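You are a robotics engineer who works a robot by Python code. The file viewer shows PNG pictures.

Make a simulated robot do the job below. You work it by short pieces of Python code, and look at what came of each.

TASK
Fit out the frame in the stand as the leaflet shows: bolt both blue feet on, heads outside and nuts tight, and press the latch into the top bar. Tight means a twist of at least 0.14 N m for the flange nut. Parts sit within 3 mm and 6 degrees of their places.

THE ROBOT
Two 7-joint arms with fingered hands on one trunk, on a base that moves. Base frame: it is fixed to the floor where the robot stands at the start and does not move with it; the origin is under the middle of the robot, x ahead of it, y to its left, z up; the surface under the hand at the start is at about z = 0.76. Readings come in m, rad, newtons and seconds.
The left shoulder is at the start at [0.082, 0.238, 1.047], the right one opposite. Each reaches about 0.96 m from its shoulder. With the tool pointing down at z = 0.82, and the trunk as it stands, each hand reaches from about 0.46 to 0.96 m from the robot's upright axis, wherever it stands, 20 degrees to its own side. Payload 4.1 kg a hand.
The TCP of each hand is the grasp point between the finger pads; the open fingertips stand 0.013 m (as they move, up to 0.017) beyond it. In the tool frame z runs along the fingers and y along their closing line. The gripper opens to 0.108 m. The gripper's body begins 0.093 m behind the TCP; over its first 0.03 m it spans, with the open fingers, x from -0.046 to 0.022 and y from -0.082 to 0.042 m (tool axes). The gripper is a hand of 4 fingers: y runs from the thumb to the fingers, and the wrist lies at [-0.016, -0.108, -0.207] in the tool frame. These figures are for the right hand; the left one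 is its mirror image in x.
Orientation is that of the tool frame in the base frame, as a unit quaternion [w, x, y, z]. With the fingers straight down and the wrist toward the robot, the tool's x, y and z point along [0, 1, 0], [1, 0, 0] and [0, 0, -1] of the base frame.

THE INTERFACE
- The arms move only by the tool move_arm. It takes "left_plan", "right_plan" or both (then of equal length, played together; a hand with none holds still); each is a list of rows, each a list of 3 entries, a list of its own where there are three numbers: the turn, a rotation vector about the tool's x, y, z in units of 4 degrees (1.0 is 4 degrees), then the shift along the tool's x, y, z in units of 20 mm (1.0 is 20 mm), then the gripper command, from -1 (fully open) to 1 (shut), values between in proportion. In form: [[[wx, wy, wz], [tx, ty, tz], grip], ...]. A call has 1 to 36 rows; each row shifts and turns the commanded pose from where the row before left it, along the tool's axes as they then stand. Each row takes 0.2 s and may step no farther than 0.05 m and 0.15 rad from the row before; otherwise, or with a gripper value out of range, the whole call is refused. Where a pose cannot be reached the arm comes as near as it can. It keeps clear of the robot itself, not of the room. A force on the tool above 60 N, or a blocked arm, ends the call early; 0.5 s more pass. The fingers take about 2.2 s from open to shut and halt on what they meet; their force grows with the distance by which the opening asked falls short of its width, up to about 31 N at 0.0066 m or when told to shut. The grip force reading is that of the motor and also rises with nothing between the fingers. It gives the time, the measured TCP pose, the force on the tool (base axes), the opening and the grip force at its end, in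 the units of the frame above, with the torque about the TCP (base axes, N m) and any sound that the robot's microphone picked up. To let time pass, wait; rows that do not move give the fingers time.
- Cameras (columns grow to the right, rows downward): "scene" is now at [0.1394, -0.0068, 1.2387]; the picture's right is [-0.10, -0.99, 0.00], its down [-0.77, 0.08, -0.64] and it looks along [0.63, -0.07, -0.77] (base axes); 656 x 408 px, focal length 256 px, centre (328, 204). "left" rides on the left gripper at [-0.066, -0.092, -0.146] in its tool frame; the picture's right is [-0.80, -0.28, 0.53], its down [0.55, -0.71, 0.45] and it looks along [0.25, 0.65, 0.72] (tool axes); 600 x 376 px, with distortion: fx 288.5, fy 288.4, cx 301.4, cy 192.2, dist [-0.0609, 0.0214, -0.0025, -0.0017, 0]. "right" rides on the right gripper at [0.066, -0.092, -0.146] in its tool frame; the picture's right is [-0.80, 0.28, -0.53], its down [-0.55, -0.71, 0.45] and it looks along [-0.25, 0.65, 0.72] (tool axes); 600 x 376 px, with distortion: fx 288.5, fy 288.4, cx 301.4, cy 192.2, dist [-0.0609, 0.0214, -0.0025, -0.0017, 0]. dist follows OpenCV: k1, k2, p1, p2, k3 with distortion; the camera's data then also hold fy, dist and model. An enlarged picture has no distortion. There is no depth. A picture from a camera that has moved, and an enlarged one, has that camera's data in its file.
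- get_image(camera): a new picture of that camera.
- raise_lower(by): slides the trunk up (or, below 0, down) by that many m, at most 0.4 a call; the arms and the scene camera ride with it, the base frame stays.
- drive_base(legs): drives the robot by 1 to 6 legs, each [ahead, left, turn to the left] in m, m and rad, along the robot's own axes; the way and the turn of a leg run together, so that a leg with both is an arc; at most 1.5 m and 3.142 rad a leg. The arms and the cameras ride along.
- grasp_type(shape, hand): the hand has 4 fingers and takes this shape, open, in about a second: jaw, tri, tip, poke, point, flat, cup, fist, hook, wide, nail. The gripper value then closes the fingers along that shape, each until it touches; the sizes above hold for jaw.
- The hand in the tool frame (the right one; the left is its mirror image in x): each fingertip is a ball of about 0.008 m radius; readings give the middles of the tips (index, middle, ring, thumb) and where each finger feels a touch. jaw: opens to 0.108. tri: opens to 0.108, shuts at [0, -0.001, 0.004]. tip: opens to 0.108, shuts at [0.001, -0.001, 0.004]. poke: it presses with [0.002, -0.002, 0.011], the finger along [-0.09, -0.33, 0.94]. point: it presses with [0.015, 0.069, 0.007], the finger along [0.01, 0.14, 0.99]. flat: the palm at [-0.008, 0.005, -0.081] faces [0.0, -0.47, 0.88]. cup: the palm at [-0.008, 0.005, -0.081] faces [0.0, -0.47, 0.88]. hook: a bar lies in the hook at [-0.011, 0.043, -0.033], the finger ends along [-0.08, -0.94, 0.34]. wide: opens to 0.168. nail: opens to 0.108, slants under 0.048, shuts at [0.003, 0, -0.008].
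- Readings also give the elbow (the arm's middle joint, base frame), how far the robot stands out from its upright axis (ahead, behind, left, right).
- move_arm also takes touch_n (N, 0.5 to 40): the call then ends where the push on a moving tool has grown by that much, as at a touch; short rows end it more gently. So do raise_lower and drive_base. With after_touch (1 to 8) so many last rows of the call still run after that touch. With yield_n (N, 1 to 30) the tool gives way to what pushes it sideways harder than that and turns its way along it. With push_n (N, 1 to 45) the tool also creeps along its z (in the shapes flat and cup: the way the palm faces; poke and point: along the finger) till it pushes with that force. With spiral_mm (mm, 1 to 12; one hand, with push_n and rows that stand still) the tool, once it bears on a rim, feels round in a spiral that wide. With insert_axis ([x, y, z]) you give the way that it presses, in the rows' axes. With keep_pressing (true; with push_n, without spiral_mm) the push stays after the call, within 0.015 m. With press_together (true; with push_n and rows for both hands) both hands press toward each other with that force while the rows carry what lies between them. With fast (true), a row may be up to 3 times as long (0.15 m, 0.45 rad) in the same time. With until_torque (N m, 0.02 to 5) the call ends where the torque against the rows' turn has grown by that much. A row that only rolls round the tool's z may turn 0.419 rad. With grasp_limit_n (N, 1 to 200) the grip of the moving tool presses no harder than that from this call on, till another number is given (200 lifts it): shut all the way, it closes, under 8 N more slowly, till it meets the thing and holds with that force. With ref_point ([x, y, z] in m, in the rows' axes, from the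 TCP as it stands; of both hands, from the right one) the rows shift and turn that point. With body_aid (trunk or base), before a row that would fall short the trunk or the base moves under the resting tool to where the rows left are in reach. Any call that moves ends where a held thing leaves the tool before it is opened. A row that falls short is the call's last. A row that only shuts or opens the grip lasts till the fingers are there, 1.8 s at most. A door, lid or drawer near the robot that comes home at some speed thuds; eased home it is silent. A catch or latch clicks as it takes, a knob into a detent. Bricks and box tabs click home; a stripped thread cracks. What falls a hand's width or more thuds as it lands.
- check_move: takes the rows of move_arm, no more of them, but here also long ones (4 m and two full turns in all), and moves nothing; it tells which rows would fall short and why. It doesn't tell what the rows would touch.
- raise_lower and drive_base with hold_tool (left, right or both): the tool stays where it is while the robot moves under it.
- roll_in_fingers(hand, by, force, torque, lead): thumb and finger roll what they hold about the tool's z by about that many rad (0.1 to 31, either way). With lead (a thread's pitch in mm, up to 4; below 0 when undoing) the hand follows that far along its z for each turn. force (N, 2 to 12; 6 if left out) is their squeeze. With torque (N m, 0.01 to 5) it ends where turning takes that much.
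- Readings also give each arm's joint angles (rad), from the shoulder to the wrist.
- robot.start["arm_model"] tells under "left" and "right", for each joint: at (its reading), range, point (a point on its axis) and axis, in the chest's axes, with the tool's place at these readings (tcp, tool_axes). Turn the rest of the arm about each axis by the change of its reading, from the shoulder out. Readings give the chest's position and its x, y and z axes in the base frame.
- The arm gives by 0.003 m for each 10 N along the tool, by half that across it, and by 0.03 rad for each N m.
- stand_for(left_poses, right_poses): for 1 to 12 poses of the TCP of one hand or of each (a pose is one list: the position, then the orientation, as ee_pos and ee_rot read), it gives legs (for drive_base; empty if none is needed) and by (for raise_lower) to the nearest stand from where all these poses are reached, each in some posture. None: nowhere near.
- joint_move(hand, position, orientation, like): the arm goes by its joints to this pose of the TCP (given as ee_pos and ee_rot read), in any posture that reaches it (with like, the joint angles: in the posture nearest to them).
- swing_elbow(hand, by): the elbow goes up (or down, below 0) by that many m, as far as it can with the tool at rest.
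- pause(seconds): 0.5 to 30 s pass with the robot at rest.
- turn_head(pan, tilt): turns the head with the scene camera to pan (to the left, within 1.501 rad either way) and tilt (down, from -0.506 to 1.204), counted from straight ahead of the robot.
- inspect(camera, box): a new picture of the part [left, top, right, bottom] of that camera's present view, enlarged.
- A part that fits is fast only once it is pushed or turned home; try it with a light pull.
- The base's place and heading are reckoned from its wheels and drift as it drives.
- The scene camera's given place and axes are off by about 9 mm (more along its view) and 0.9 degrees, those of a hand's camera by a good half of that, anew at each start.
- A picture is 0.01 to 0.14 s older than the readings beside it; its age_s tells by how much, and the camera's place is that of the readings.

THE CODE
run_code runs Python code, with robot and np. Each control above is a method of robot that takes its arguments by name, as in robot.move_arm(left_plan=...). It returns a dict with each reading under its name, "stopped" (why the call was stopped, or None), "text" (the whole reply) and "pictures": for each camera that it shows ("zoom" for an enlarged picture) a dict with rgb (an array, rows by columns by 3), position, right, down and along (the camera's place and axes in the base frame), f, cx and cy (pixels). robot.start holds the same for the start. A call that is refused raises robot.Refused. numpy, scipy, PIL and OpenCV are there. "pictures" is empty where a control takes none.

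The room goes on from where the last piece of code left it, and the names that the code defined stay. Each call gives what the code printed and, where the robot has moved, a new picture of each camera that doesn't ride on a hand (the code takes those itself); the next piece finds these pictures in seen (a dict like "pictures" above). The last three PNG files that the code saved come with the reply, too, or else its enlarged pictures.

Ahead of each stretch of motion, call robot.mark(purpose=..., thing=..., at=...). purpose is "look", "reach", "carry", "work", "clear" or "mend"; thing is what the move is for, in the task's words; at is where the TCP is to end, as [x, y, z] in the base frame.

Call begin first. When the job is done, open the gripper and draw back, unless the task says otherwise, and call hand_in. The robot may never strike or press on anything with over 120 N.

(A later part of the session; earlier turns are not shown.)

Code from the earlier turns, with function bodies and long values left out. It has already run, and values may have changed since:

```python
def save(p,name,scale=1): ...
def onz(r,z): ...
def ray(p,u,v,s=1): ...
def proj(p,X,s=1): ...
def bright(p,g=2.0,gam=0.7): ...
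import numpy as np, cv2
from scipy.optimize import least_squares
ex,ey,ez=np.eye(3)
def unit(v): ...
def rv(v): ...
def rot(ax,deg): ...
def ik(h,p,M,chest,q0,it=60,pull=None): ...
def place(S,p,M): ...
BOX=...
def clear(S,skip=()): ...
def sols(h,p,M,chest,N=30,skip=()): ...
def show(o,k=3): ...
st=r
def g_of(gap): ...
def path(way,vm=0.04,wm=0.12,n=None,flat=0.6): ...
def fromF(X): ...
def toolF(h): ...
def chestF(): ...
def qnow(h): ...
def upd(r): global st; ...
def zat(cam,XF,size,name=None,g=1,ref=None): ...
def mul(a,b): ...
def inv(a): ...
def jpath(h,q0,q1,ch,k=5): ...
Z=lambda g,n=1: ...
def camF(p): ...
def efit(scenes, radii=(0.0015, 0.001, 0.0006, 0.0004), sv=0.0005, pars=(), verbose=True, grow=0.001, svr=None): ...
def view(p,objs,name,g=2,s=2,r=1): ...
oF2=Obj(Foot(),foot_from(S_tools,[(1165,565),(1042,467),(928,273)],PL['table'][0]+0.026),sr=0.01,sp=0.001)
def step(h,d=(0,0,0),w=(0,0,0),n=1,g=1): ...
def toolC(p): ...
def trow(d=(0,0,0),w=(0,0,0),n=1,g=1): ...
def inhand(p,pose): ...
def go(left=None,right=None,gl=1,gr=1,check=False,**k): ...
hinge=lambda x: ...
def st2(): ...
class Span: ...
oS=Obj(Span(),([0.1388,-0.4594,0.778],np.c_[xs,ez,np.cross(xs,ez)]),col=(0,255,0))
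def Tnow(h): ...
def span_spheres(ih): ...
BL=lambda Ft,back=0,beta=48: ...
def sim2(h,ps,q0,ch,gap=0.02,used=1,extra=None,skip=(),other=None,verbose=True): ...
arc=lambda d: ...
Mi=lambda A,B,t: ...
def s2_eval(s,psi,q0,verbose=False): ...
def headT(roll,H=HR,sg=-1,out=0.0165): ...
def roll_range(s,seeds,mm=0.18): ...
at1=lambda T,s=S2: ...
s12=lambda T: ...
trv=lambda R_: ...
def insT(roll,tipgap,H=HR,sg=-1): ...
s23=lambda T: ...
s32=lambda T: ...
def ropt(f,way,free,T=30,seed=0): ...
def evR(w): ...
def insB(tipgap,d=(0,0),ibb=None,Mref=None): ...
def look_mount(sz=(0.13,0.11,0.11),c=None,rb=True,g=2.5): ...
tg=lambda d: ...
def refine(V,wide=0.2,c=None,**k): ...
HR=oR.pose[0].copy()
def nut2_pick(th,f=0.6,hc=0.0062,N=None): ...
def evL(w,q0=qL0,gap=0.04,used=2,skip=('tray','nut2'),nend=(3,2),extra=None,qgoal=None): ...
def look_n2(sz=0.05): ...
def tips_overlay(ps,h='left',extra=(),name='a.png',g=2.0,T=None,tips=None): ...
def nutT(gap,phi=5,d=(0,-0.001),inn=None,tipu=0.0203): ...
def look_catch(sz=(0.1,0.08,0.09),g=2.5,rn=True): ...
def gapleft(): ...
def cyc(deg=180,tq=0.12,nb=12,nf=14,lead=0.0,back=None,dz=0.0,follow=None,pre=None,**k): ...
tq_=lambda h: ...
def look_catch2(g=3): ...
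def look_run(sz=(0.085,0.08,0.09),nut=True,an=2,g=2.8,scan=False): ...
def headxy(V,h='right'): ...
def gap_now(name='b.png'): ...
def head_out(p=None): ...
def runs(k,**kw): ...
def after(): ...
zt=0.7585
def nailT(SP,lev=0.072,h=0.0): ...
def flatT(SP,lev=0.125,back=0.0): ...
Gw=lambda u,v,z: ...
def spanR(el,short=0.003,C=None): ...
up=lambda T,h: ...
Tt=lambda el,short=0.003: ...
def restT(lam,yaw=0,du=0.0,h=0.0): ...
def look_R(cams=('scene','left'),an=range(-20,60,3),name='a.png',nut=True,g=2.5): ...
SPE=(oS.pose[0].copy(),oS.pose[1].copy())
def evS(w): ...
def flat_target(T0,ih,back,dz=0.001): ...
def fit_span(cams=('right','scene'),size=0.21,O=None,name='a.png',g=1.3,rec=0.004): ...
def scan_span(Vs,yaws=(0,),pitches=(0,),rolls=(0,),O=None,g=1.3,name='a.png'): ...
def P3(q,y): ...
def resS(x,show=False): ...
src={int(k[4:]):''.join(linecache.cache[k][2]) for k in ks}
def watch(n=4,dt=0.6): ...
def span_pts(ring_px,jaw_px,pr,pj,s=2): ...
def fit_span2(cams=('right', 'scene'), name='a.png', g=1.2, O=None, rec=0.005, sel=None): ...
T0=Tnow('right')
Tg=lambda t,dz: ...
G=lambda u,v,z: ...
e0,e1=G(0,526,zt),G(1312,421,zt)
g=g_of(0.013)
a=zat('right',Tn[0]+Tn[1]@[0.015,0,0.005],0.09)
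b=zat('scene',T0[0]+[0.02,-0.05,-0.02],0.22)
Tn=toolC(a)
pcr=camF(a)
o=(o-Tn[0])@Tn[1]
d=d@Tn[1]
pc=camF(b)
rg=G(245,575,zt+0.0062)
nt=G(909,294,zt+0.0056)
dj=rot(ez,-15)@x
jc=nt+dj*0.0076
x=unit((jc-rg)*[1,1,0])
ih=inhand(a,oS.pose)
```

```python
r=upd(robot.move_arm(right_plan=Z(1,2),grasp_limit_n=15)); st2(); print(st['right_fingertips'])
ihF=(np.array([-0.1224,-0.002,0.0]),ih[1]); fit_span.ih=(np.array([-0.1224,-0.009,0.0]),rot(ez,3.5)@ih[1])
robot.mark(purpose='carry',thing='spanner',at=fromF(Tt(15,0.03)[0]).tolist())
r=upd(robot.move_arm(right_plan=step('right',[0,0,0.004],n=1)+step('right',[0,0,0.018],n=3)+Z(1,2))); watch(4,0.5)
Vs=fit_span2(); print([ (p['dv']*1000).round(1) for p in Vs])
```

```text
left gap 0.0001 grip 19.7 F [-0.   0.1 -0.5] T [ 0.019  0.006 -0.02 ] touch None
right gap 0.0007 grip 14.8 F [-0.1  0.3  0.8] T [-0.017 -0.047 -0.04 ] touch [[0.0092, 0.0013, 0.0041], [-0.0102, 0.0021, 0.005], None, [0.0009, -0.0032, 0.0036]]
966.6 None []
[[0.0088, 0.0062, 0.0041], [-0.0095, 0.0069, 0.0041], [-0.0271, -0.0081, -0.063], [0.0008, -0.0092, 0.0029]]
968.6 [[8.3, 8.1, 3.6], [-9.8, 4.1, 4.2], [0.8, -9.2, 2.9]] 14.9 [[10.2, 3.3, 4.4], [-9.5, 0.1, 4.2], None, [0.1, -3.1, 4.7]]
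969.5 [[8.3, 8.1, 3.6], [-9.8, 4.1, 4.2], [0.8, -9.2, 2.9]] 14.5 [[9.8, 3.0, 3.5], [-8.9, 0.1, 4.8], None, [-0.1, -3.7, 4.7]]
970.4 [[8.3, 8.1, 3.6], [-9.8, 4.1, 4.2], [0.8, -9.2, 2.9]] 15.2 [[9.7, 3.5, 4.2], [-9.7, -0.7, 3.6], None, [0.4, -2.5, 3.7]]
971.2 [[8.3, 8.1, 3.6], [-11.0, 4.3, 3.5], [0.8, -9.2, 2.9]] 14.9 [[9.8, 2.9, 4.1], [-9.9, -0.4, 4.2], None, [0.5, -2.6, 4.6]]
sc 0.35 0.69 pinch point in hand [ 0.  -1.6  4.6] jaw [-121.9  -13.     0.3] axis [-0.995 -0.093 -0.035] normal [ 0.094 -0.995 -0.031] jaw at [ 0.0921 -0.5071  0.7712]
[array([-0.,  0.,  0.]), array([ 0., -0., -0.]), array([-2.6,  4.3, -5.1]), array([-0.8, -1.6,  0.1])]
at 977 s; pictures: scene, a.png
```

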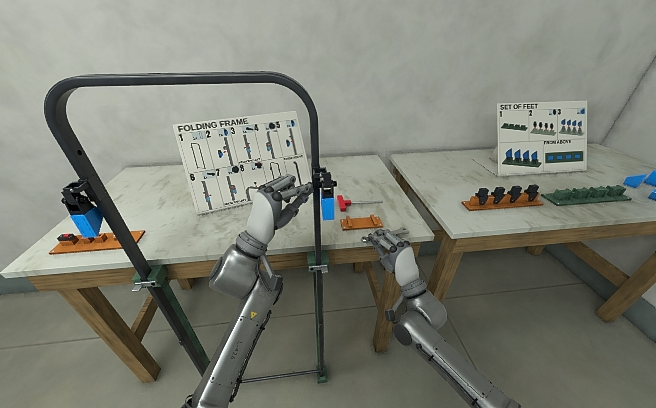

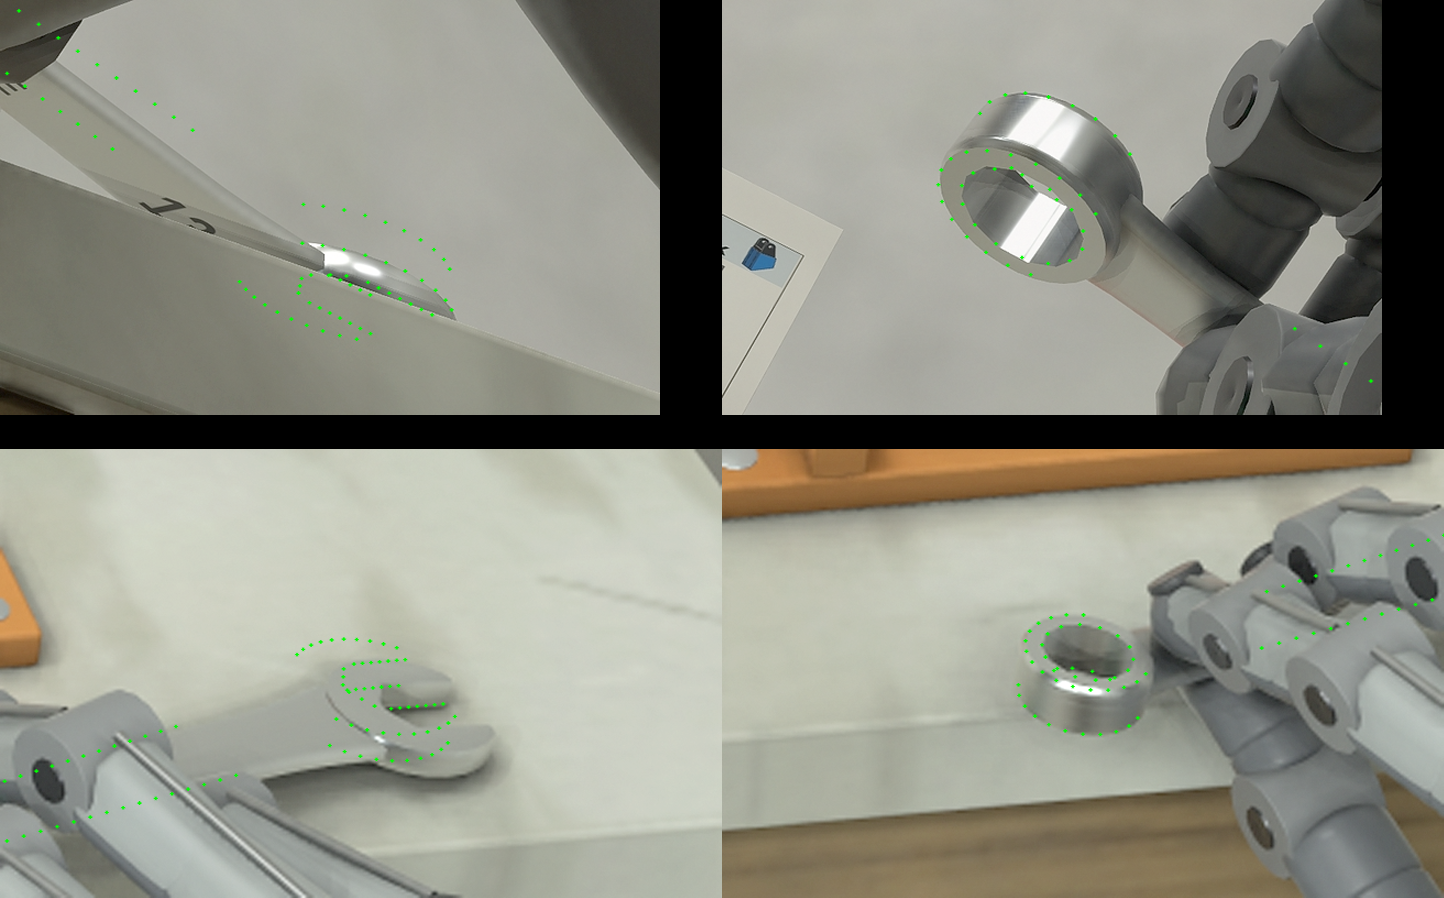

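```python
def defs(i,name):
    s_=src[i]; k=s_.index('def '+name); L=s_[k:].split('\n'); out=[L[0]]
    for l in L[1:]:
        if l and not l.startswith(' '): break
        out.append(l)
    print('\n'.join(out))
defs(71,'go('); defs(234,'sim2'); defs(267,'ropt'); defs(285,'evL'); defs(17,'path'); defs(56,'step'); defs(120,'foot_scan'); defs(122,'nut_scan')
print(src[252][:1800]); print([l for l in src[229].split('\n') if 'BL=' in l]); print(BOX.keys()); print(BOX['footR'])
```

```text
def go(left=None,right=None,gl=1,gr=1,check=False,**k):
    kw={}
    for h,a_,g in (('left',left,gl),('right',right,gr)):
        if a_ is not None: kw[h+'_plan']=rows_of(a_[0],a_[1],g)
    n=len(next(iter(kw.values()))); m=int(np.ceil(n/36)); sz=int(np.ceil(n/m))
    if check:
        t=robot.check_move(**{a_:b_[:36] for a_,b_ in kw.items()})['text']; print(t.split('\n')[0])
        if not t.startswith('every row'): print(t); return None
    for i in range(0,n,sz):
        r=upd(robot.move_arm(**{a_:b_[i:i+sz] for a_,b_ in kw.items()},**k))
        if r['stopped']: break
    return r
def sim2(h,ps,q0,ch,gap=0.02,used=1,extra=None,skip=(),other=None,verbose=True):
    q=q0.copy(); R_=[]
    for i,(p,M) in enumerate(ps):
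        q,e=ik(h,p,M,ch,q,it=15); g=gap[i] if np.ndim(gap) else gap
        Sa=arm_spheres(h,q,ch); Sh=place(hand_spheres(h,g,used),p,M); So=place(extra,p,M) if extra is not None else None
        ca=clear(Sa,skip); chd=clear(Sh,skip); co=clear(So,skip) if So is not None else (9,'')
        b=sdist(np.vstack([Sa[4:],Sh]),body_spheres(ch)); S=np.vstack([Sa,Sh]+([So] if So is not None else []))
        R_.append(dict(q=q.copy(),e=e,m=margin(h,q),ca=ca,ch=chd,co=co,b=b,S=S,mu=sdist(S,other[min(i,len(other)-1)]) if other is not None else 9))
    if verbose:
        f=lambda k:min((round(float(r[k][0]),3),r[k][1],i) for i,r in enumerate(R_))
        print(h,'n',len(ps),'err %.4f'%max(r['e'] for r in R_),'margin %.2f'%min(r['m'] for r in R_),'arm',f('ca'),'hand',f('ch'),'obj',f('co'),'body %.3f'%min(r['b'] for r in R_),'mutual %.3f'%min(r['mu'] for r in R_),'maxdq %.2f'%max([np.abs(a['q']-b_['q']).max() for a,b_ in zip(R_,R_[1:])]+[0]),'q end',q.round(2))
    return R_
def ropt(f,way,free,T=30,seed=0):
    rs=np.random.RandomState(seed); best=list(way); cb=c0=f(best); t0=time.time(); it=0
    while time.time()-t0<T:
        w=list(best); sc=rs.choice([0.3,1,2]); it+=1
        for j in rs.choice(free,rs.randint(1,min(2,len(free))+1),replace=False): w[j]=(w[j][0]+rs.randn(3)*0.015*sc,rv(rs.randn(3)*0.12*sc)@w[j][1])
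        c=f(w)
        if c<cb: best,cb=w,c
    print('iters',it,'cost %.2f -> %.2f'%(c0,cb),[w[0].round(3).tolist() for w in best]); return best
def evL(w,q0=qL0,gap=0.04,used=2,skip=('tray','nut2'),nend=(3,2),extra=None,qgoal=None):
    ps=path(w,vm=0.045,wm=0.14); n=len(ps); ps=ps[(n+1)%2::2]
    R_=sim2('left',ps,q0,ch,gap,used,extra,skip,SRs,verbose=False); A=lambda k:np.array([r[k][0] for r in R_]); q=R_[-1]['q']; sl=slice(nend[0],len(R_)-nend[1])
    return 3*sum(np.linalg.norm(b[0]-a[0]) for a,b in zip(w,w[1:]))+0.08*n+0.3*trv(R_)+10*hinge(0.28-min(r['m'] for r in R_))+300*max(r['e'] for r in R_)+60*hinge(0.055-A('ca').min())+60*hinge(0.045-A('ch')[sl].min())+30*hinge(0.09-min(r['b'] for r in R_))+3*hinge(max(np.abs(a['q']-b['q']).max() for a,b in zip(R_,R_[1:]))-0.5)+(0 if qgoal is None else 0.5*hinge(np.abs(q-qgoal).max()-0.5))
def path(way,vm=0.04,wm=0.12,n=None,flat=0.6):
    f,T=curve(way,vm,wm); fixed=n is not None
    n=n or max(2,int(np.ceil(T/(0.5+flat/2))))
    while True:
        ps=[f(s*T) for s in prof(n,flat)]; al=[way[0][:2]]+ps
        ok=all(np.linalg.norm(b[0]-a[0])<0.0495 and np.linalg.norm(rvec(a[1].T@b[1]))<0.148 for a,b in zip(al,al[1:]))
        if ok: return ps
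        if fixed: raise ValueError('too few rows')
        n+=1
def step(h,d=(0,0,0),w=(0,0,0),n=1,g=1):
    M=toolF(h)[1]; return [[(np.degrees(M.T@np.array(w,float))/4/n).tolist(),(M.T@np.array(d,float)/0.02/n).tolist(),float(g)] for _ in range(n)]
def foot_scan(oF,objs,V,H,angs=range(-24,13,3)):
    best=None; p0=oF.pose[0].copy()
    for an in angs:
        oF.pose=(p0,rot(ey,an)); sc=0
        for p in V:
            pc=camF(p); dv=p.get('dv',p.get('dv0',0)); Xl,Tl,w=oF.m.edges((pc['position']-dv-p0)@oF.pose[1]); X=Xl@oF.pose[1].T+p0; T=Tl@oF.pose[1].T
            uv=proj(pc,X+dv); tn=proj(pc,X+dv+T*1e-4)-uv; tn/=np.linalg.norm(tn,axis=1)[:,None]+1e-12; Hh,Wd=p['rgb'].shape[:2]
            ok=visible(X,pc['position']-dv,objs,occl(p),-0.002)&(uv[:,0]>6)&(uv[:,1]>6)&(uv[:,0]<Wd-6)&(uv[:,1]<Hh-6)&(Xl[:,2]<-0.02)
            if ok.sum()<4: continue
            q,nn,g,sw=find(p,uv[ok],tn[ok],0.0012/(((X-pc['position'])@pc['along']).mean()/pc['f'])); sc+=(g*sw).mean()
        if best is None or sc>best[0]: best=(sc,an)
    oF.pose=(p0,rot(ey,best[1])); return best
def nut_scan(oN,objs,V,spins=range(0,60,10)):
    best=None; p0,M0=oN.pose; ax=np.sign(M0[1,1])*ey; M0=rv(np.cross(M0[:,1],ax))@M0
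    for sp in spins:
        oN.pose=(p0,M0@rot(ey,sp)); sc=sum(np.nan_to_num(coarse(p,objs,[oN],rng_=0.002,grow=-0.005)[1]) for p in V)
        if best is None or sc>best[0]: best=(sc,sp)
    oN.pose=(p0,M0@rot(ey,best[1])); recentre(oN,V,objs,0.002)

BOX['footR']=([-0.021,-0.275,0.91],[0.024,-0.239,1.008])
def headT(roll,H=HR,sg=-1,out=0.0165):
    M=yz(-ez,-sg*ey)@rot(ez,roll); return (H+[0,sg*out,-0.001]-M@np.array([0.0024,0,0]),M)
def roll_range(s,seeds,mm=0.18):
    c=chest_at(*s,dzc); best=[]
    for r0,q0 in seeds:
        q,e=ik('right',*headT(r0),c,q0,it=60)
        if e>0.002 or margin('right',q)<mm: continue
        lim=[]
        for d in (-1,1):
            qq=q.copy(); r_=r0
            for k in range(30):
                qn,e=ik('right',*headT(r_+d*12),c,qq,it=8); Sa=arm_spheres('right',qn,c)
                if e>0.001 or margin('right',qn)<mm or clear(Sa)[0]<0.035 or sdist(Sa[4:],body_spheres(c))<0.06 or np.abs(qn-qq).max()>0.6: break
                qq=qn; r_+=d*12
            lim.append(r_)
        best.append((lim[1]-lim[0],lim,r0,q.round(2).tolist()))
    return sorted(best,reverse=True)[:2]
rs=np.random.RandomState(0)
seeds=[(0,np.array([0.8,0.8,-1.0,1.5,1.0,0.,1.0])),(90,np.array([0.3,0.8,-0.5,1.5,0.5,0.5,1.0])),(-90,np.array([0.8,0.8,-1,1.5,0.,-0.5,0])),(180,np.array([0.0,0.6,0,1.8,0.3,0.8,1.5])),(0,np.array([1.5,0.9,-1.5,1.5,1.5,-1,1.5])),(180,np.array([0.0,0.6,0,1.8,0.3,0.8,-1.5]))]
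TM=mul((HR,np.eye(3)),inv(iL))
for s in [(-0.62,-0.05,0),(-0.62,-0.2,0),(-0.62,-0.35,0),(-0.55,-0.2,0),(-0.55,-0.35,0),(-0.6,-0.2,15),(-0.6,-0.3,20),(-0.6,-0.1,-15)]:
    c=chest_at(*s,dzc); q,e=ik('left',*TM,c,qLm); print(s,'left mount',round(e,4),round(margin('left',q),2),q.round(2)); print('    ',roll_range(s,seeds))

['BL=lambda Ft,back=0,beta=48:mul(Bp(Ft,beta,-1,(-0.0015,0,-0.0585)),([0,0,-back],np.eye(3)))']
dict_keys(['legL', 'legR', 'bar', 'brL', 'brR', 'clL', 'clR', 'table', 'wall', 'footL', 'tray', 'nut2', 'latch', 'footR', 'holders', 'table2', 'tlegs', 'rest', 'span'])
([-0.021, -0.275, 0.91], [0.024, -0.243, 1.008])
at 977 s; pictures: none, as the robot has not moved
```

```python
ch=chestF(); ihF=(np.array([-0.1224,-0.0015,0.001]),np.c_[unit([-1,0,-0.025]),-ey,np.cross(unit([-1,0,-0.025]),-ey)]); spS=span_spheres(ihF)
FtR=lambda th,dz=0.0:(HR+[0,0,dz],rot(ey,th))
print(BL(FtR(0))[0].round(4),BL(FtR(0))[1].round(2)); print('left now',toolF('left')[0].round(4),toolF('left')[1].round(2),st['left_shape'])
qLg=ik('left',*BL(FtR(4.8)),ch,np.array([0.63,0.44,-0.92,1.61,-2.14,-0.61,0.69]))[0]; print(qLg.round(2))
qs=sols('right',*Tt(8),ch,N=20); show(qs,4)
w4=[Tnow('right'),(np.array([-0.12,-0.36,0.90]),Mi(Tnow('right')[1],Tt(8)[1],0.5)),Tt(8,0.04),Tt(8)]
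R4=sim2('right',path(w4),qnow('right'),ch,0.005,2,spS,skip=('rest','span')); qRt=R4[-1]['q']
for el in (20,10,0,-5,-10,-15,-20):
    R_=sim2('right',path([Tt(8),Tt(el)],n=4),qRt,ch,0.005,2,spS,skip=('footR','brR'),verbose=False); r_=R_[-1]; out=[]
    for th,be in ((5,48),(30,30),(45,20),(55,15)):
        L_=sim2('left',[BL(FtR(th),0,be)],qLg,ch,0.026,1,skip=('footR',),other=[r_['S']],verbose=False)[0]; out.append((round(L_['mu'],3),round(L_['m'],2)))
    print(el,'m %.2f'%r_['m'],r_['q'].round(2),'arm',round(r_['ca'][0],3),'body',round(r_['b'],3),out)
print([BL(FtR(th),0,be)[1][:,2].round(2) for th,be in ((5,48),(30,30),(45,20),(55,15))])
```

```text
[-0.0042 -0.2572  0.9344] [[-0.74  0.    0.67]
 [ 0.   -1.    0.  ]
 [ 0.67  0.    0.74]]
left now [-0.0066 -0.2134  0.9933] [[ 0.77 -0.09  0.64]
 [ 0.64  0.06 -0.77]
 [ 0.03  0.99  0.1 ]] tip
[ 0.59  0.39 -0.85  1.67 -2.03 -0.48  0.58]
   [ 1.98  1.07 -1.83  1.73 -0.47  0.97  2.25] m 0.74 (0.076, 'legR') body 0.29 elbow [-0.26 -0.62  1.25]
   [ 1.49  0.95 -1.05  1.64 -0.97  1.31  2.63] m 0.37 (0.076, 'legR') body 0.34 elbow [-0.22 -0.63  1.11]
   [ 1.43  0.91 -0.95  1.63 -1.04  1.37  2.67] m 0.33 (0.076, 'legR') body 0.34 elbow [-0.21 -0.62  1.09]
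   [ 1.19  0.65 -0.37  2.    1.86 -1.73  0.06] m 0.28 (0.076, 'legR') body 0.28 elbow [-0.19 -0.57  0.99]
right n 23 err 0.0002 margin 0.02 arm (0.076, 'legR', 22) hand (0.015, 'table', 0) obj (-0.014, 'brR', 22) body 0.205 mutual 9.000 maxdq 0.91 q end [ 2.41  0.91 -2.49  1.85  0.15  0.84  1.7 ]
20 m 0.07 [ 2.37  0.84 -2.5   1.67  0.23  1.11  1.78] arm 0.049 body 0.199 [(np.float64(0.035), np.float64(0.79)), (np.float64(0.028), np.float64(0.32)), (np.float64(-0.016), np.float64(0.43)), (np.float64(-0.031), np.float64(0.73))]
10 m 0.08 [ 2.41  0.9  -2.49  1.82  0.16  0.89  1.71] arm 0.071 body 0.204 [(np.float64(0.034), np.float64(0.79)), (np.float64(0.018), np.float64(0.32)), (np.float64(-0.038), np.float64(0.43)), (np.float64(-0.033), np.float64(0.73))]
0 m 0.09 [ 2.42  0.96 -2.48  1.96  0.1   0.65  1.65] arm 0.096 body 0.211 [(np.float64(0.033), np.float64(0.79)), (np.float64(-0.009), np.float64(0.32)), (np.float64(-0.029), np.float64(0.43)), (np.float64(-0.031), np.float64(0.73))]
-5 m 0.09 [ 2.42  0.98 -2.47  2.02  0.06  0.53  1.62] arm 0.108 body 0.215 [(np.float64(0.033), np.float64(0.79)), (np.float64(-0.022), np.float64(0.32)), (np.float64(-0.034), np.float64(0.43)), (np.float64(-0.039), np.float64(0.73))]
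-10 m 0.10 [ 2.42  1.   -2.46  2.08  0.03  0.41  1.59] arm 0.12 body 0.22 [(np.float64(0.032), np.float64(0.79)), (np.float64(-0.033), np.float64(0.32)), (np.float64(-0.037), np.float64(0.43)), (np.float64(-0.04), np.float64(0.73))]
-15 m 0.11 [ 2.4   1.01 -2.46  2.14 -0.01  0.28  1.56] arm 0.131 body 0.224 [(np.float64(0.031), np.float64(0.79)), (np.float64(-0.034), np.float64(0.32)), (np.float64(-0.034), np.float64(0.43)), (np.float64(-0.053), np.float64(0.73))]
-20 m 0.12 [ 2.38  1.03 -2.45  2.19 -0.05  0.15  1.53] arm 0.141 body 0.229 [(np.float64(0.025), np.float64(0.79)), (np.float64(-0.024), np.float64(0.32)), (np.float64(-0.036), np.float64(0.43)), (np.float64(-0.059), np.float64(0.73))]
[array([0.73, 0.  , 0.68]), array([1., 0., 0.]), array([ 0.91,  0.  , -0.42]), array([ 0.77,  0.  , -0.64])]
at 979 s; pictures: 1905_zoom.png, 1906_zoom.png
```

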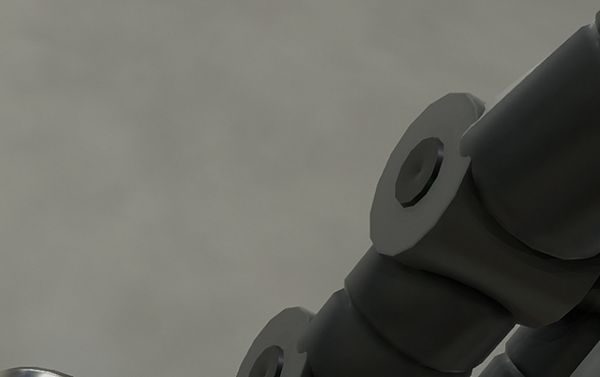

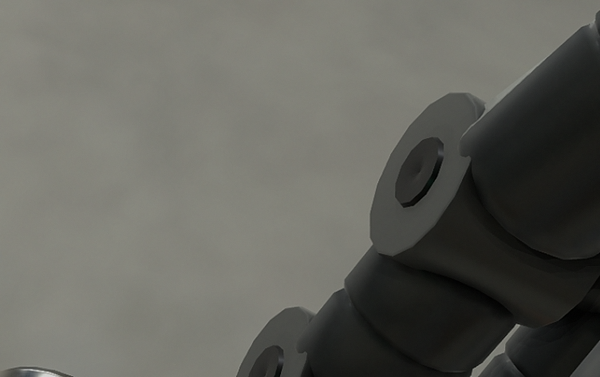

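```python
def TLf(th,elev=45,back=0.0,dz=0.0): return BL(FtR(th,dz),back,elev+th)
print(TLf(30,45)[1][:,2], TLf(30,45)[0])
qs=sols('right',*Tt(10),ch,N=50); show(qs,14)
for q0 in ([1.98,1.07,-1.83,1.73,-0.47,0.97,2.25],[1.5,0.9,-1.0,1.7,2.1,-1.4,-0.4]):
  qRt=ik('right',*Tt(10),ch,np.array(q0))[0]
  for el in (20,10,0,-10,-20):
    R_=sim2('right',path([Tt(10),Tt(el+0.01)],n=4),qRt,ch,0.005,2,spS,skip=('footR','brR'),verbose=False); r_=R_[-1]; out=[]
    for th,be in ((5,48),(30,45),(45,40),(55,40)):
        L_=sim2('left',[TLf(th,be)],qLg,ch,0.026,1,skip=('footR',),other=[r_['S']],verbose=False)[0]; out.append((round(float(L_['mu']),3),round(float(L_['m']),2)))
    print(el,'m %.2f'%r_['m'],r_['q'].round(2),'arm',round(r_['ca'][0],3),'body',round(r_['b'],3),out)
```

```text
[0.7071 0.     0.7071] [-0.0334 -0.2572  0.9432]
   [ 1.89  1.06 -1.7   1.69 -0.54  1.04  2.32] m 0.68 (0.072, 'legR') body 0.30 elbow [-0.25 -0.62  1.23]
   [ 1.95  1.06 -1.8   1.7  -0.47  1.01  2.27] m 0.74 (0.071, 'legR') body 0.29 elbow [-0.26 -0.62  1.24]
   [ 1.89  1.06 -1.69  1.69 -0.54  1.05  2.33] m 0.68 (0.071, 'legR') body 0.30 elbow [-0.25 -0.63  1.23]
   [ 1.96  1.06 -1.81  1.7  -0.46  1.01  2.26] m 0.74 (0.071, 'legR') body 0.29 elbow [-0.26 -0.62  1.24]
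   [ 1.81  1.05 -1.57  1.67 -0.63  1.09  2.4 ] m 0.61 (0.071, 'legR') body 0.31 elbow [-0.25 -0.63  1.2 ]
   [ 1.8   1.05 -1.56  1.67 -0.63  1.09  2.4 ] m 0.60 (0.071, 'legR') body 0.31 elbow [-0.24 -0.63  1.2 ]
   [ 1.55  1.   -0.95  1.96  2.2  -1.25 -0.17] m 0.56 (0.071, 'legR') body 0.28 elbow [-0.23 -0.64  1.14]
   [ 1.4   0.9  -0.72  1.96  2.08 -1.4  -0.07] m 0.55 (0.071, 'legR') body 0.29 elbow [-0.21 -0.63  1.08]
   [ 1.71  1.03 -1.41  1.65 -0.73  1.16  2.48] m 0.53 (0.071, 'legR') body 0.32 elbow [-0.24 -0.63  1.18]
   [ 1.69  1.03 -1.39  1.65 -0.74  1.17  2.49] m 0.52 (0.071, 'legR') body 0.32 elbow [-0.23 -0.63  1.17]
   [ 1.3   0.8  -0.56  1.97  1.99 -1.54 -0.01] m 0.47 (0.071, 'legR') body 0.29 elbow [-0.2  -0.61  1.04]
   [ 1.53  0.96 -1.13  1.62 -0.9   1.29  2.6 ] m 0.40 (0.071, 'legR') body 0.34 elbow [-0.22 -0.63  1.13]
   [ 1.25  0.75 -0.49  1.97  1.95 -1.61  0.02] m 0.39 (0.071, 'legR') body 0.29 elbow [-0.2  -0.6   1.02]
   [ 1.51  0.95 -1.09  1.62 -0.93  1.31  2.62] m 0.39 (0.071, 'legR') body 0.34 elbow [-0.22 -0.63  1.12]
20 m 0.74 [ 1.96  0.99 -1.83  1.56 -0.32  1.18  2.26] arm 0.049 body 0.282 [(0.035, 0.74), (0.033, 0.78), (0.033, 0.69), (0.03, 0.66)]
10 m 0.74 [ 1.98  1.05 -1.83  1.7  -0.45  1.    2.25] arm 0.071 body 0.286 [(0.034, 0.74), (0.033, 0.78), (0.03, 0.69), (0.024, 0.66)]
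0 m 0.68 [ 2.    1.1  -1.84  1.83 -0.58  0.82  2.25] arm 0.096 body 0.271 [(0.033, 0.74), (0.033, 0.78), (0.023, 0.69), (0.015, 0.66)]
-10 m 0.57 [ 2.03  1.13 -1.89  1.94 -0.75  0.64  2.29] arm 0.12 body 0.262 [(0.032, 0.74), (0.026, 0.78), (0.013, 0.69), (0.005, 0.66)]
Traceback (most recent call last):
  File "code363", line 7, in <module>
    R_=sim2('right',path([Tt(10),Tt(el+0.01)],n=4),qRt,ch,0.005,2,spS,skip=('footR','brR'),verbose=False); r_=R_[-1]; out=[]
                    ~~~~^^^^^^^^^^^^^^^^^^^^^^^^^^
ValueError: too few rows
at 979 s; pictures: none, as the robot has not moved
```

```python
TR0=Tnow('right'); qR0=qnow('right'); TL0=toolF('left'); qL0=qnow('left'); ch=chestF()
TRg=Tt(6,0.04); qg=ik('right',*TRg,ch,np.array([1.4,0.9,-0.72,1.96,2.08,-1.4,-0.07]))[0]; print(qg.round(2))
jp=jpath('right',qR0,qg,ch,8)
for p,M in jp: print(p.round(3),'x',M[:,0].round(2),'y',M[:,1].round(2),'z',M[:,2].round(2))
def evR(w,ret=False):
    ps=path(w[:3],vm=0.035,wm=0.14)+path(w[2:],vm=0.04,wm=0.14); n=len(ps); ps2=ps[(n+1)%2::2] if not ret else ps
    R_=sim2('right',ps2,qR0,ch,0.004,2,spS,('span',),verbose=ret); A=lambda k:np.array([r[k][0] for r in R_])
    Sm=mul(w[2],ihF); com=Sm[0]-Sm[1][:,0]*0.075
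    if ret: return R_
    return 3*sum(np.linalg.norm(b[0]-a[0]) for a,b in zip(w,w[1:]))+0.08*n+0.4*trv(R_)+10*hinge(0.35-min(r['m'] for r in R_))+300*max(r['e'] for r in R_)+60*hinge(0.06-A('ca').min())+100*hinge(0.025-A('ch')[2:].min())+100*hinge(0.022-A('co')[2:-2].min())+25*hinge(0.13-min(r['b'] for r in R_))+3*hinge(max(np.abs(a['q']-b['q']).max() for a,b in zip(R_,R_[1:]))-0.45)+60*hinge(0.085-com[0])+30*hinge(com[2]-0.835)+5*hinge(abs(w[2][1][2,1])-0.6)+1.0*hinge(np.abs(R_[-1]['q']-qg).max()-0.5)
wR=[TR0,(TR0[0]+[0.004,0,0.02],jp[0][1]),(np.array([0.06,-0.40,0.83]),jp[3][1]),(np.array([-0.08,-0.38,0.90]),jp[5][1]),(TRg[0]+[-0.015,-0.03,-0.01],jp[6][1]),TRg]
print(evR(wR)); wR=ropt(evR,wR,[1,2,3,4],T=100); R_=evR(wR,True)
```

```text
[ 1.36  0.96 -0.72  2.16  2.02 -1.32  0.01]
[ 0.04  -0.397  0.788] x [-0.4   0.92  0.01] y [ 0.   -0.01  1.  ] z [0.92 0.4  0.  ]
[ 0.085 -0.344  0.838] x [-0.56  0.83  0.06] y [0.14 0.03 0.99] z [ 0.82  0.56 -0.13]
[ 0.098 -0.284  0.886] x [-0.71  0.7   0.08] y [0.26 0.14 0.96] z [ 0.66  0.7  -0.28]
[ 0.078 -0.228  0.928] x [-0.83  0.55  0.1 ] y [0.32 0.33 0.89] z [ 0.45  0.77 -0.45]
[ 0.033 -0.189  0.958] x [-0.92  0.38  0.1 ] y [0.32 0.56 0.76] z [ 0.24  0.73 -0.64]
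[-0.029 -0.176  0.978] x [-0.97  0.23  0.11] y [0.25 0.78 0.58] z [ 0.05  0.58 -0.81]
[-0.097 -0.193  0.991] x [-0.99  0.1   0.12] y [0.13 0.94 0.31] z [-0.08  0.33 -0.94]
[-0.161 -0.239  1.005] x [-0.99  0.    0.13] y [0. 1. 0.] z [-0.13  0.   -0.99]
7.563024524768698
iters 916 cost 7.56 -> 3.80 [[0.044, -0.395, 0.785], [0.06, -0.414, 0.835], [0.08, -0.4, 0.854], [-0.054, -0.319, 0.922], [-0.115, -0.284, 0.975], [-0.161, -0.239, 1.005]]
right n 22 err 0.0002 margin 0.35 arm (0.099, 'table', 2) hand (0.021, 'table', 0) obj (-0.009, 'footR', 19) body 0.211 mutual 9.000 maxdq 0.16 q end [ 1.36  0.96 -0.72  2.16  2.02 -1.32  0.01]
at 981 s; pictures: 1907_zoom.png
```

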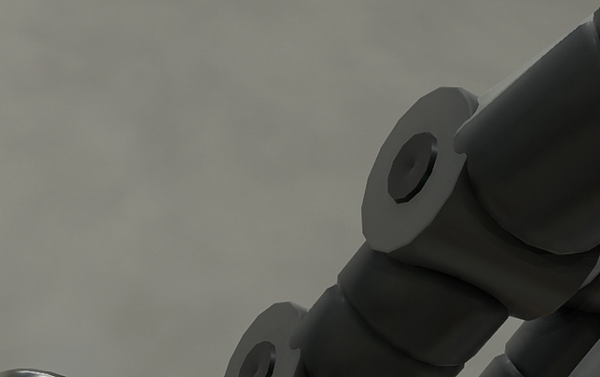

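```python
r=upd(robot.move_arm(right_plan=Z(1,1),grasp_limit_n=12)); watch(3,0.5)
TRg=Tt(6,0.045)
def evR(w,ret=False):
    ps=path(w[:3],vm=0.035,wm=0.14)+path(w[2:],vm=0.04,wm=0.14); n=len(ps); ps2=ps[(n+1)%2::2] if not ret else ps
    R_=sim2('right',ps2,qR0,ch,0.004,2,spS,('span',),verbose=ret); A=lambda k:np.array([r[k][0] for r in R_])
    Sm=mul(w[2],ihF); com=Sm[0]-Sm[1][:,0]*0.075
    if ret: return R_
    co=np.array([clear(place(spS,*p),('span',))[0] for p in ps[3:]])
    return 3*sum(np.linalg.norm(b[0]-a[0]) for a,b in zip(w,w[1:]))+0.08*n+0.4*trv(R_)+10*hinge(0.35-min(r['m'] for r in R_))+300*max(r['e'] for r in R_)+60*hinge(0.06-A('ca').min())+100*hinge(0.025-A('ch')[2:].min())+100*hinge(0.016-co.min())+100*hinge(0.03-co[:-4].min())+25*hinge(0.13-min(r['b'] for r in R_))+3*hinge(max(np.abs(a['q']-b['q']).max() for a,b in zip(R_,R_[1:]))-0.45)+60*hinge(0.085-com[0])+30*hinge(com[2]-0.835)+5*hinge(abs(w[2][1][2,1])-0.6)+1.0*hinge(np.abs(R_[-1]['q']-qg).max()-0.5)
wR[-1]=TRg; wR[4]=(wR[4][0]+[-0.045,0,0],wR[4][1]); wR[3]=(wR[3][0]+[-0.03,-0.01,0],wR[3][1])
wR=ropt(evR,wR,[1,2,3,4],T=70); R_=evR(wR,True); print([round(float(r['co'][0]),3) for r in R_]); print([round(float(r['m']),2) for r in R_]); print(wR[2][1].round(2))
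```

```text
984.1 [[9.2, 7.2, 3.9], [-9.6, 3.4, 4.1], [1.2, -10.4, 2.7]] 12.5 [[9.6, 1.7, 4.0], [-8.1, -1.2, 3.6], None, [0.2, -4.3, 3.6]]
985.0 [[9.7, 6.9, 3.9], [-9.6, 3.4, 4.1], [1.2, -10.4, 2.7]] 11.9 [[9.2, 2.3, 4.6], [-8.8, -0.9, 4.4], None, [0.3, -3.9, 3.9]]
985.8 [[9.7, 6.9, 3.9], [-9.6, 3.4, 4.1], [1.2, -10.4, 2.7]] 11.9 [[9.2, 2.1, 4.3], [-8.1, -0.7, 3.9], None, [-0.5, -4.0, 4.1]]
iters 557 cost 5.26 -> 3.91 [[0.044, -0.395, 0.785], [0.06, -0.409, 0.838], [0.056, -0.408, 0.838], [-0.088, -0.331, 0.958], [-0.159, -0.284, 0.988], [-0.166, -0.239, 1.004]]
right n 22 err 0.0002 margin 0.34 arm (0.106, 'table', 1) hand (0.021, 'table', 0) obj (0.018, 'footR', 19) body 0.208 mutual 9.000 maxdq 0.22 q end [ 1.3   0.92 -0.63  2.18  1.98 -1.39  0.05]
[0.029, 0.046, 0.054, 0.051, 0.049, 0.046, 0.043, 0.039, 0.035, 0.032, 0.04, 0.049, 0.071, 0.072, 0.073, 0.074, 0.066, 0.051, 0.031, 0.018, 0.018, 0.018]
[0.76, 0.66, 0.59, 0.55, 0.53, 0.52, 0.53, 0.55, 0.57, 0.59, 0.57, 0.53, 0.48, 0.44, 0.4, 0.39, 0.39, 0.37, 0.37, 0.36, 0.34, 0.34]
[[-0.66  0.71  0.25]
 [ 0.7   0.47  0.54]
 [ 0.27  0.53 -0.8 ]]
at 986 s; pictures: scene
```

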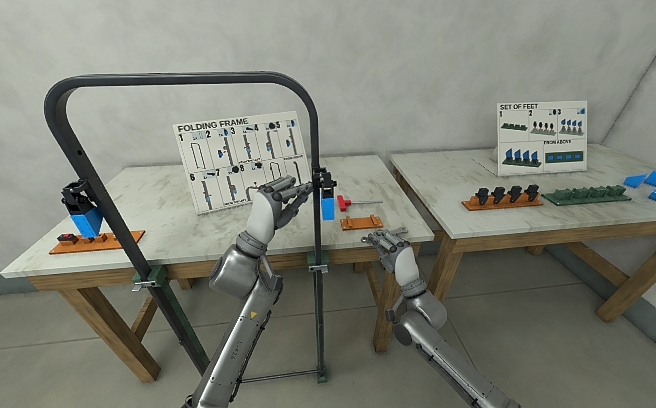

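```python
TLg=TLf(4.8,48,0.035,-0.0029); qLg=ik('left',*TLg,ch,np.array([0.63,0.44,-0.92,1.61,-2.14,-0.61,0.69]))[0]; print(qLg.round(2))
jl=jpath('left',qL0,qLg,ch,4)
def evLf(w,ret=False):
    ps=path(w,vm=0.035,wm=0.14); n=len(ps); gaps=np.interp(np.arange(n),[0,2,n-1],[0.0,0.0,0.046])
    R_=sim2('left',ps,qL0,ch,gaps,1,None,(),verbose=ret); A=lambda k:np.array([r[k][0] for r in R_])
    if ret: return R_
    return 3*sum(np.linalg.norm(b[0]-a[0]) for a,b in zip(w,w[1:]))+0.08*n+0.4*trv(R_)+10*hinge(0.35-min(r['m'] for r in R_))+300*max(r['e'] for r in R_)+60*hinge(0.05-A('ca').min())+100*hinge(0.022-A('ch')[3:-3].min())+100*hinge(0.008-A('ch')[1:].min())+25*hinge(0.10-min(r['b'] for r in R_))+3*hinge(max(np.abs(a['q']-b['q']).max() for a,b in zip(R_,R_[1:]))-0.3)
wL=[TL0,(TL0[0]+[-0.028,0.012,-0.008],jl[0][1]),(TLg[0]+[-0.025,0.015,0.02],jl[2][1]),TLg]; print(evLf(wL))
wL=ropt(evLf,wL,[1,2],T=40); RL_=evLf(wL,True); print([round(float(r['ch'][0]),3) for r in RL_],[round(float(r['b']),3) for r in RL_])
```

```text
[ 0.58  0.41 -0.94  1.63 -2.16 -0.62  0.64]
4.630584562352688
iters 247 cost 4.63 -> 2.79 [[-0.007, -0.213, 0.993], [-0.055, -0.205, 0.991], [-0.067, -0.229, 0.958], [-0.032, -0.257, 0.906]]
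left n 20 err 0.0001 margin 0.40 arm (0.07, 'clR', 19) hand (0.002, 'brR', 0) obj (9.0, '', 0) body 0.120 mutual 9.000 maxdq 0.17 q end [ 0.69  0.47 -1.11  1.61 -1.96 -0.76  0.53]
[0.002, 0.016, 0.035, 0.038, 0.04, 0.041, 0.042, 0.042, 0.042, 0.041, 0.041, 0.041, 0.041, 0.04, 0.04, 0.037, 0.026, 0.013, 0.008, 0.008] [0.12, 0.125, 0.137, 0.156, 0.178, 0.201, 0.224, 0.246, 0.262, 0.255, 0.248, 0.242, 0.236, 0.232, 0.229, 0.232, 0.244, 0.255, 0.265, 0.263]
at 986 s; pictures: none, as the robot has not moved
```

```python
psL=path(wL,vm=0.035,wm=0.14); n=len(psL); psR=path(wR[:3],n=n)
gaps=np.interp(np.arange(n),[0,3,n-3,n-1],[0.0,0.0,0.046,0.046])
ihS=(np.array([-0.121,-0.02,0.0]),rot(ez,9)@ihF[1])
RR=sim2('right',psR,qR0,ch,0.004,2,span_spheres(ihS),('span',)); RL=sim2('left',psL,qL0,ch,gaps,1,None,(),other=[r['S'] for r in RR]); print([round(float(r['co'][0]),3) for r in RR])
robot.mark(purpose='carry',thing='spanner',at=fromF(TRg[0]).tolist())
r=go(left=(TL0,psL),right=(TR0,psR),gl=[g_of(x) if x>0 else 1 for x in gaps],gr=1,check=True); st2(); print(st['right_fingertips'],qnow('left').round(2),qnow('right').round(2))
fit_span.ih=(np.array([-0.122,-0.010,0.002]),rot(ez,4)@ihF[1]); Vs=fit_span2(rec=0.009)
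```

```text
right n 20 err 0.0001 margin 0.52 arm (0.106, 'table', 3) hand (0.013, 'table', 0) obj (0.002, 'table', 0) body 0.205 mutual 9.000 maxdq 0.12 q end [ 0.58  1.04 -0.51  1.92  1.43 -0.56  0.07]
left n 20 err 0.0001 margin 0.40 arm (0.07, 'clR', 19) hand (0.002, 'brR', 0) obj (9.0, '', 0) body 0.120 mutual 0.108 maxdq 0.17 q end [ 0.69  0.47 -1.11  1.61 -1.96 -0.76  0.53]
[0.002, 0.011, 0.023, 0.038, 0.047, 0.047, 0.045, 0.044, 0.042, 0.04, 0.039, 0.037, 0.035, 0.033, 0.031, 0.029, 0.027, 0.025, 0.024, 0.024]
every row is in reach
left gap 0.043 grip 0.1 F [-0.3  0.  -0.2] T [-0.032 -0.031  0.02 ] touch None
right gap 0.0 grip 12.0 F [ 0.3 -0.1 -0.5] T [0.048 0.015 0.01 ] touch [[0.0103, 0.0018, 0.0038], [-0.0092, -0.0015, 0.0041], None, [0.0004, -0.0038, 0.0041]]
991.5 None []
[[0.0095, 0.0067, 0.004], [-0.0102, 0.0038, 0.0042], [-0.0268, -0.0048, -0.0703], [0.0012, -0.0104, 0.0027]] [ 0.7   0.47 -1.12  1.63 -1.93 -0.77  0.5 ] [ 0.56  1.04 -0.49  1.94  1.42 -0.56  0.07]
sc 0.37 0.72 pinch point in hand [ 0.  -2.9  4. ] jaw [-121.4  -15.5    9.7] axis [-0.994 -0.103  0.047] normal [ 0.102 -0.995 -0.014] jaw at [ 0.1296 -0.4944  0.7903]
at 992 s; pictures: scene, a.png
```

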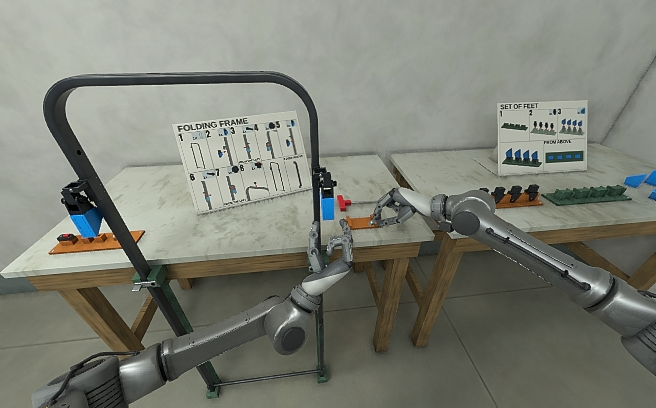

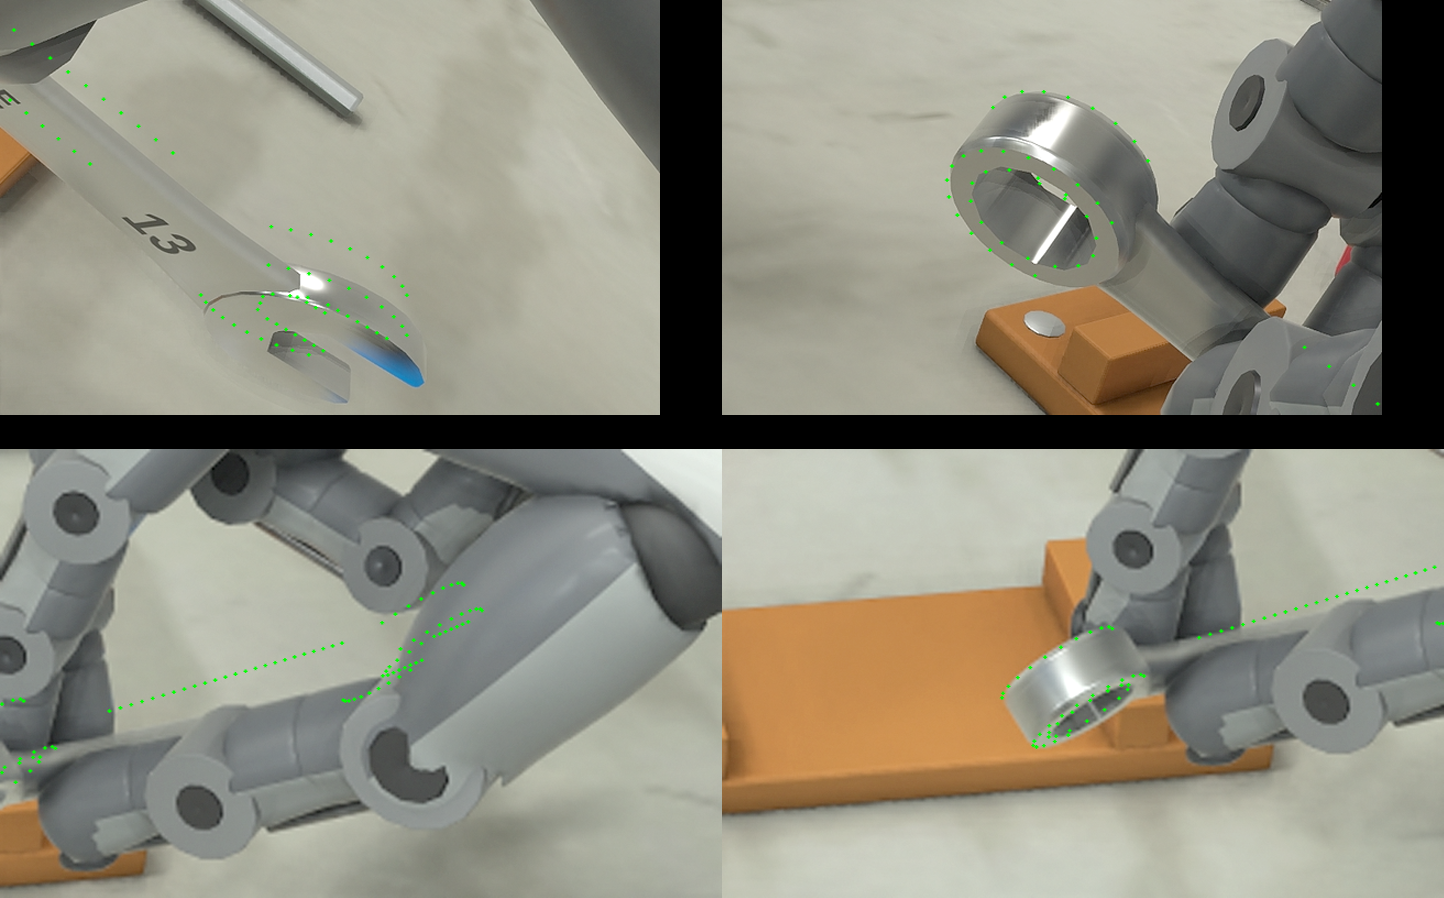

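```python
v,d_,e_,J_=oS.m.geo(Span.par); th=v['th']
def pts_fit(obs,P,sr=0.15):
    def res(x):
        M=rv(x[3:])@P[1]; p=P[0]+x[:3]; out=[]
        for pic,X,uv,s in obs:
            pc=camF(pic); Xw=p+M@X+pic.get('dv',0); out+=list((proj(pc,Xw)[0]-np.array(uv)/s)*((Xw-pc['position'])@pc['along'])/pc['f']/0.0004)
        return np.r_[out,x[3:]/sr,x[:3]/0.01]
    s=least_squares(res,np.zeros(6),x_scale=0.001); print('res mm',(s.fun[:-6]*0.4).round(1)); return (P[0]+s.x[:3],rv(s.x[3:])@P[1])
Vj,Vg=Vs[0],Vs[1]
ob=[(Vj,P3(J_[2],th),(277,332),1.1),(Vj,P3(J_[1],th),(268,350),1.1),(Vj,P3(J_[3],th),(319,332),1.1),(Vj,P3(J_[4],th),(418,386),1.1),(Vj,P3(J_[0],th),(349,401),1.1),(Vg,P3((-v['L'],0),v['tr']),(1035-722,218),1.1)]
oS.pose=pts_fit(ob,oS.pose); oS.sp=0.003; oS.sr=0.03
efit([(Vs[:2],[oS])],grow=-0.006,radii=(0.0008,0.0005,0.0004),verbose=False); fit_span.ih=inhand(Vj,oS.pose); ih=fit_span.ih
print('pinch',((ih[0]-ih[1][:,0]*(ih[0][0]/ih[1][0,0]))*1000).round(1),'jaw',(ih[0]*1000).round(1),ih[1].round(3))
watch(3,0.7)
Vs=fit_span2(cams=('right',),rec=0.002)
```

```text
res mm [-0.5 -0.5  0.   0.2  1.   0.2 -0.7  0.   0.3  0.1 -0.   0. ]
pinch [ 0.  -2.2  6.5] jaw [-121.5  -20.9    7.8] [[-0.988  0.151  0.016]
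 [-0.152 -0.988 -0.035]
 [ 0.011 -0.037  0.999]]
991.5 [[9.5, 6.7, 4.0], [-10.2, 3.8, 4.2], [1.2, -10.4, 2.7]] 12.0 [[10.3, 1.8, 3.8], [-9.2, -1.5, 4.1], None, [0.4, -3.8, 4.1]]
992.2 [[9.5, 6.7, 4.0], [-10.2, 3.8, 4.2], [1.2, -10.4, 2.7]] 12.1 [[9.7, 2.1, 4.1], [-8.9, -1.3, 3.5], None, [-0.2, -4.0, 4.2]]
992.9 [[9.5, 6.7, 4.0], [-10.2, 3.8, 4.2], [1.2, -10.4, 2.7]] 11.8 [[10.0, 1.6, 3.3], [-8.7, -0.8, 3.4], None, [0.7, -4.0, 4.7]]
sc 0.64 0.78 pinch point in hand [ 0.  -2.6  5.8] jaw [-121.4  -21.     7.8] axis [-0.989 -0.15   0.016] normal [ 0.149 -0.988 -0.036] jaw at [ 0.1254 -0.4983  0.7889]
at 993 s; pictures: scene, a.png
```

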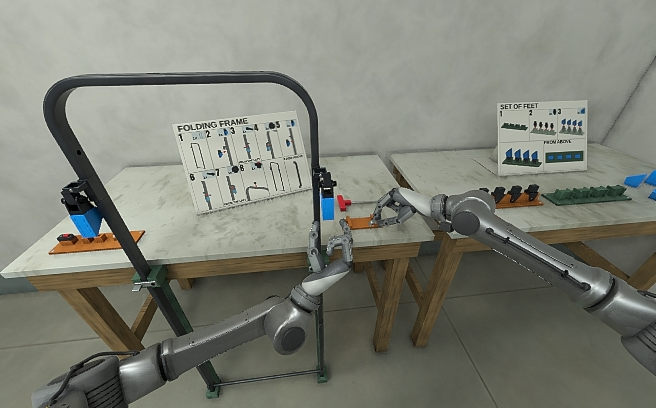

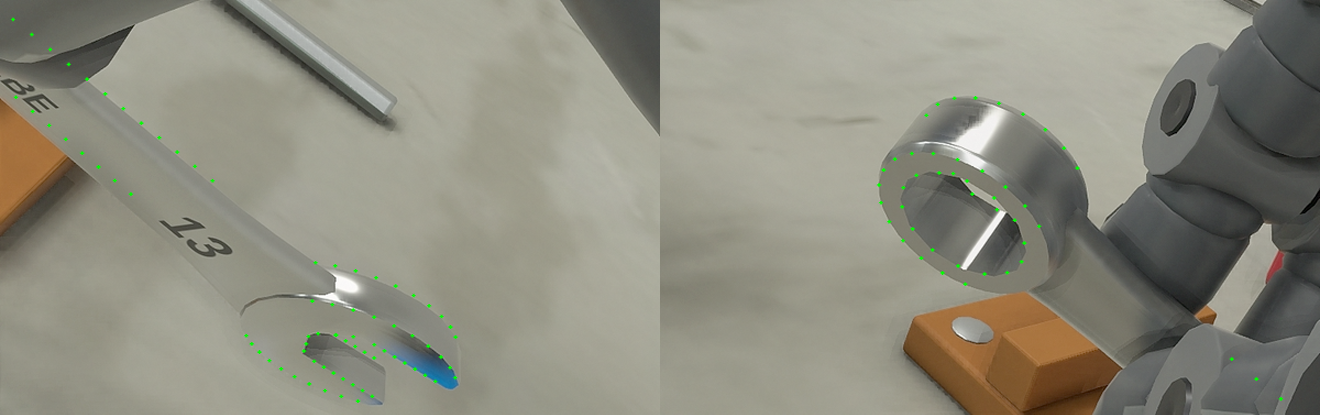

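```python
ihF=fit_span.ih; spS=span_spheres(ihF)
V,Vw=look_R(cams=('scene','left'),an=range(-4,14,2),nut=False,g=2.2)
TLc=toolC(Vw[1]); print([(p['dv']*1000).round(1) for p in V+Vw]); fh=inhand(Vw[1],oF2.pose); print('pinch target in hand',((fh[0]+fh[1]@[-0.0015,0,-0.0585])*1000).round(1),fh[1].round(3)); print(st['left_fingertips'])
```

```text
foot (array([-0.68,  0.01, -3.47]), array([0.67, 5.05, 0.29])) head [ -0.29 -12.29  -1.17] nut [-0.09 12.41 -1.32] gap -0.00 corner elev 40.2
[array([-0.3, -0.3, -0. ]), array([1.9, 2.1, 0. ]), array([-0.2, -0.3, -0.1]), array([ 1.8,  2.1, -0.1])]
pinch target in hand [-3.2 -1.2 41. ] [[-0.793  0.007  0.609]
 [-0.008 -1.     0.001]
 [ 0.609 -0.004  0.793]]
[[-0.0001, 0.0301, 0.0039], [0.0091, -0.0039, -0.0508], [0.0273, -0.0069, -0.0596], [0.0035, -0.031, 0.0036]]
at 993 s; pictures: a.png
```

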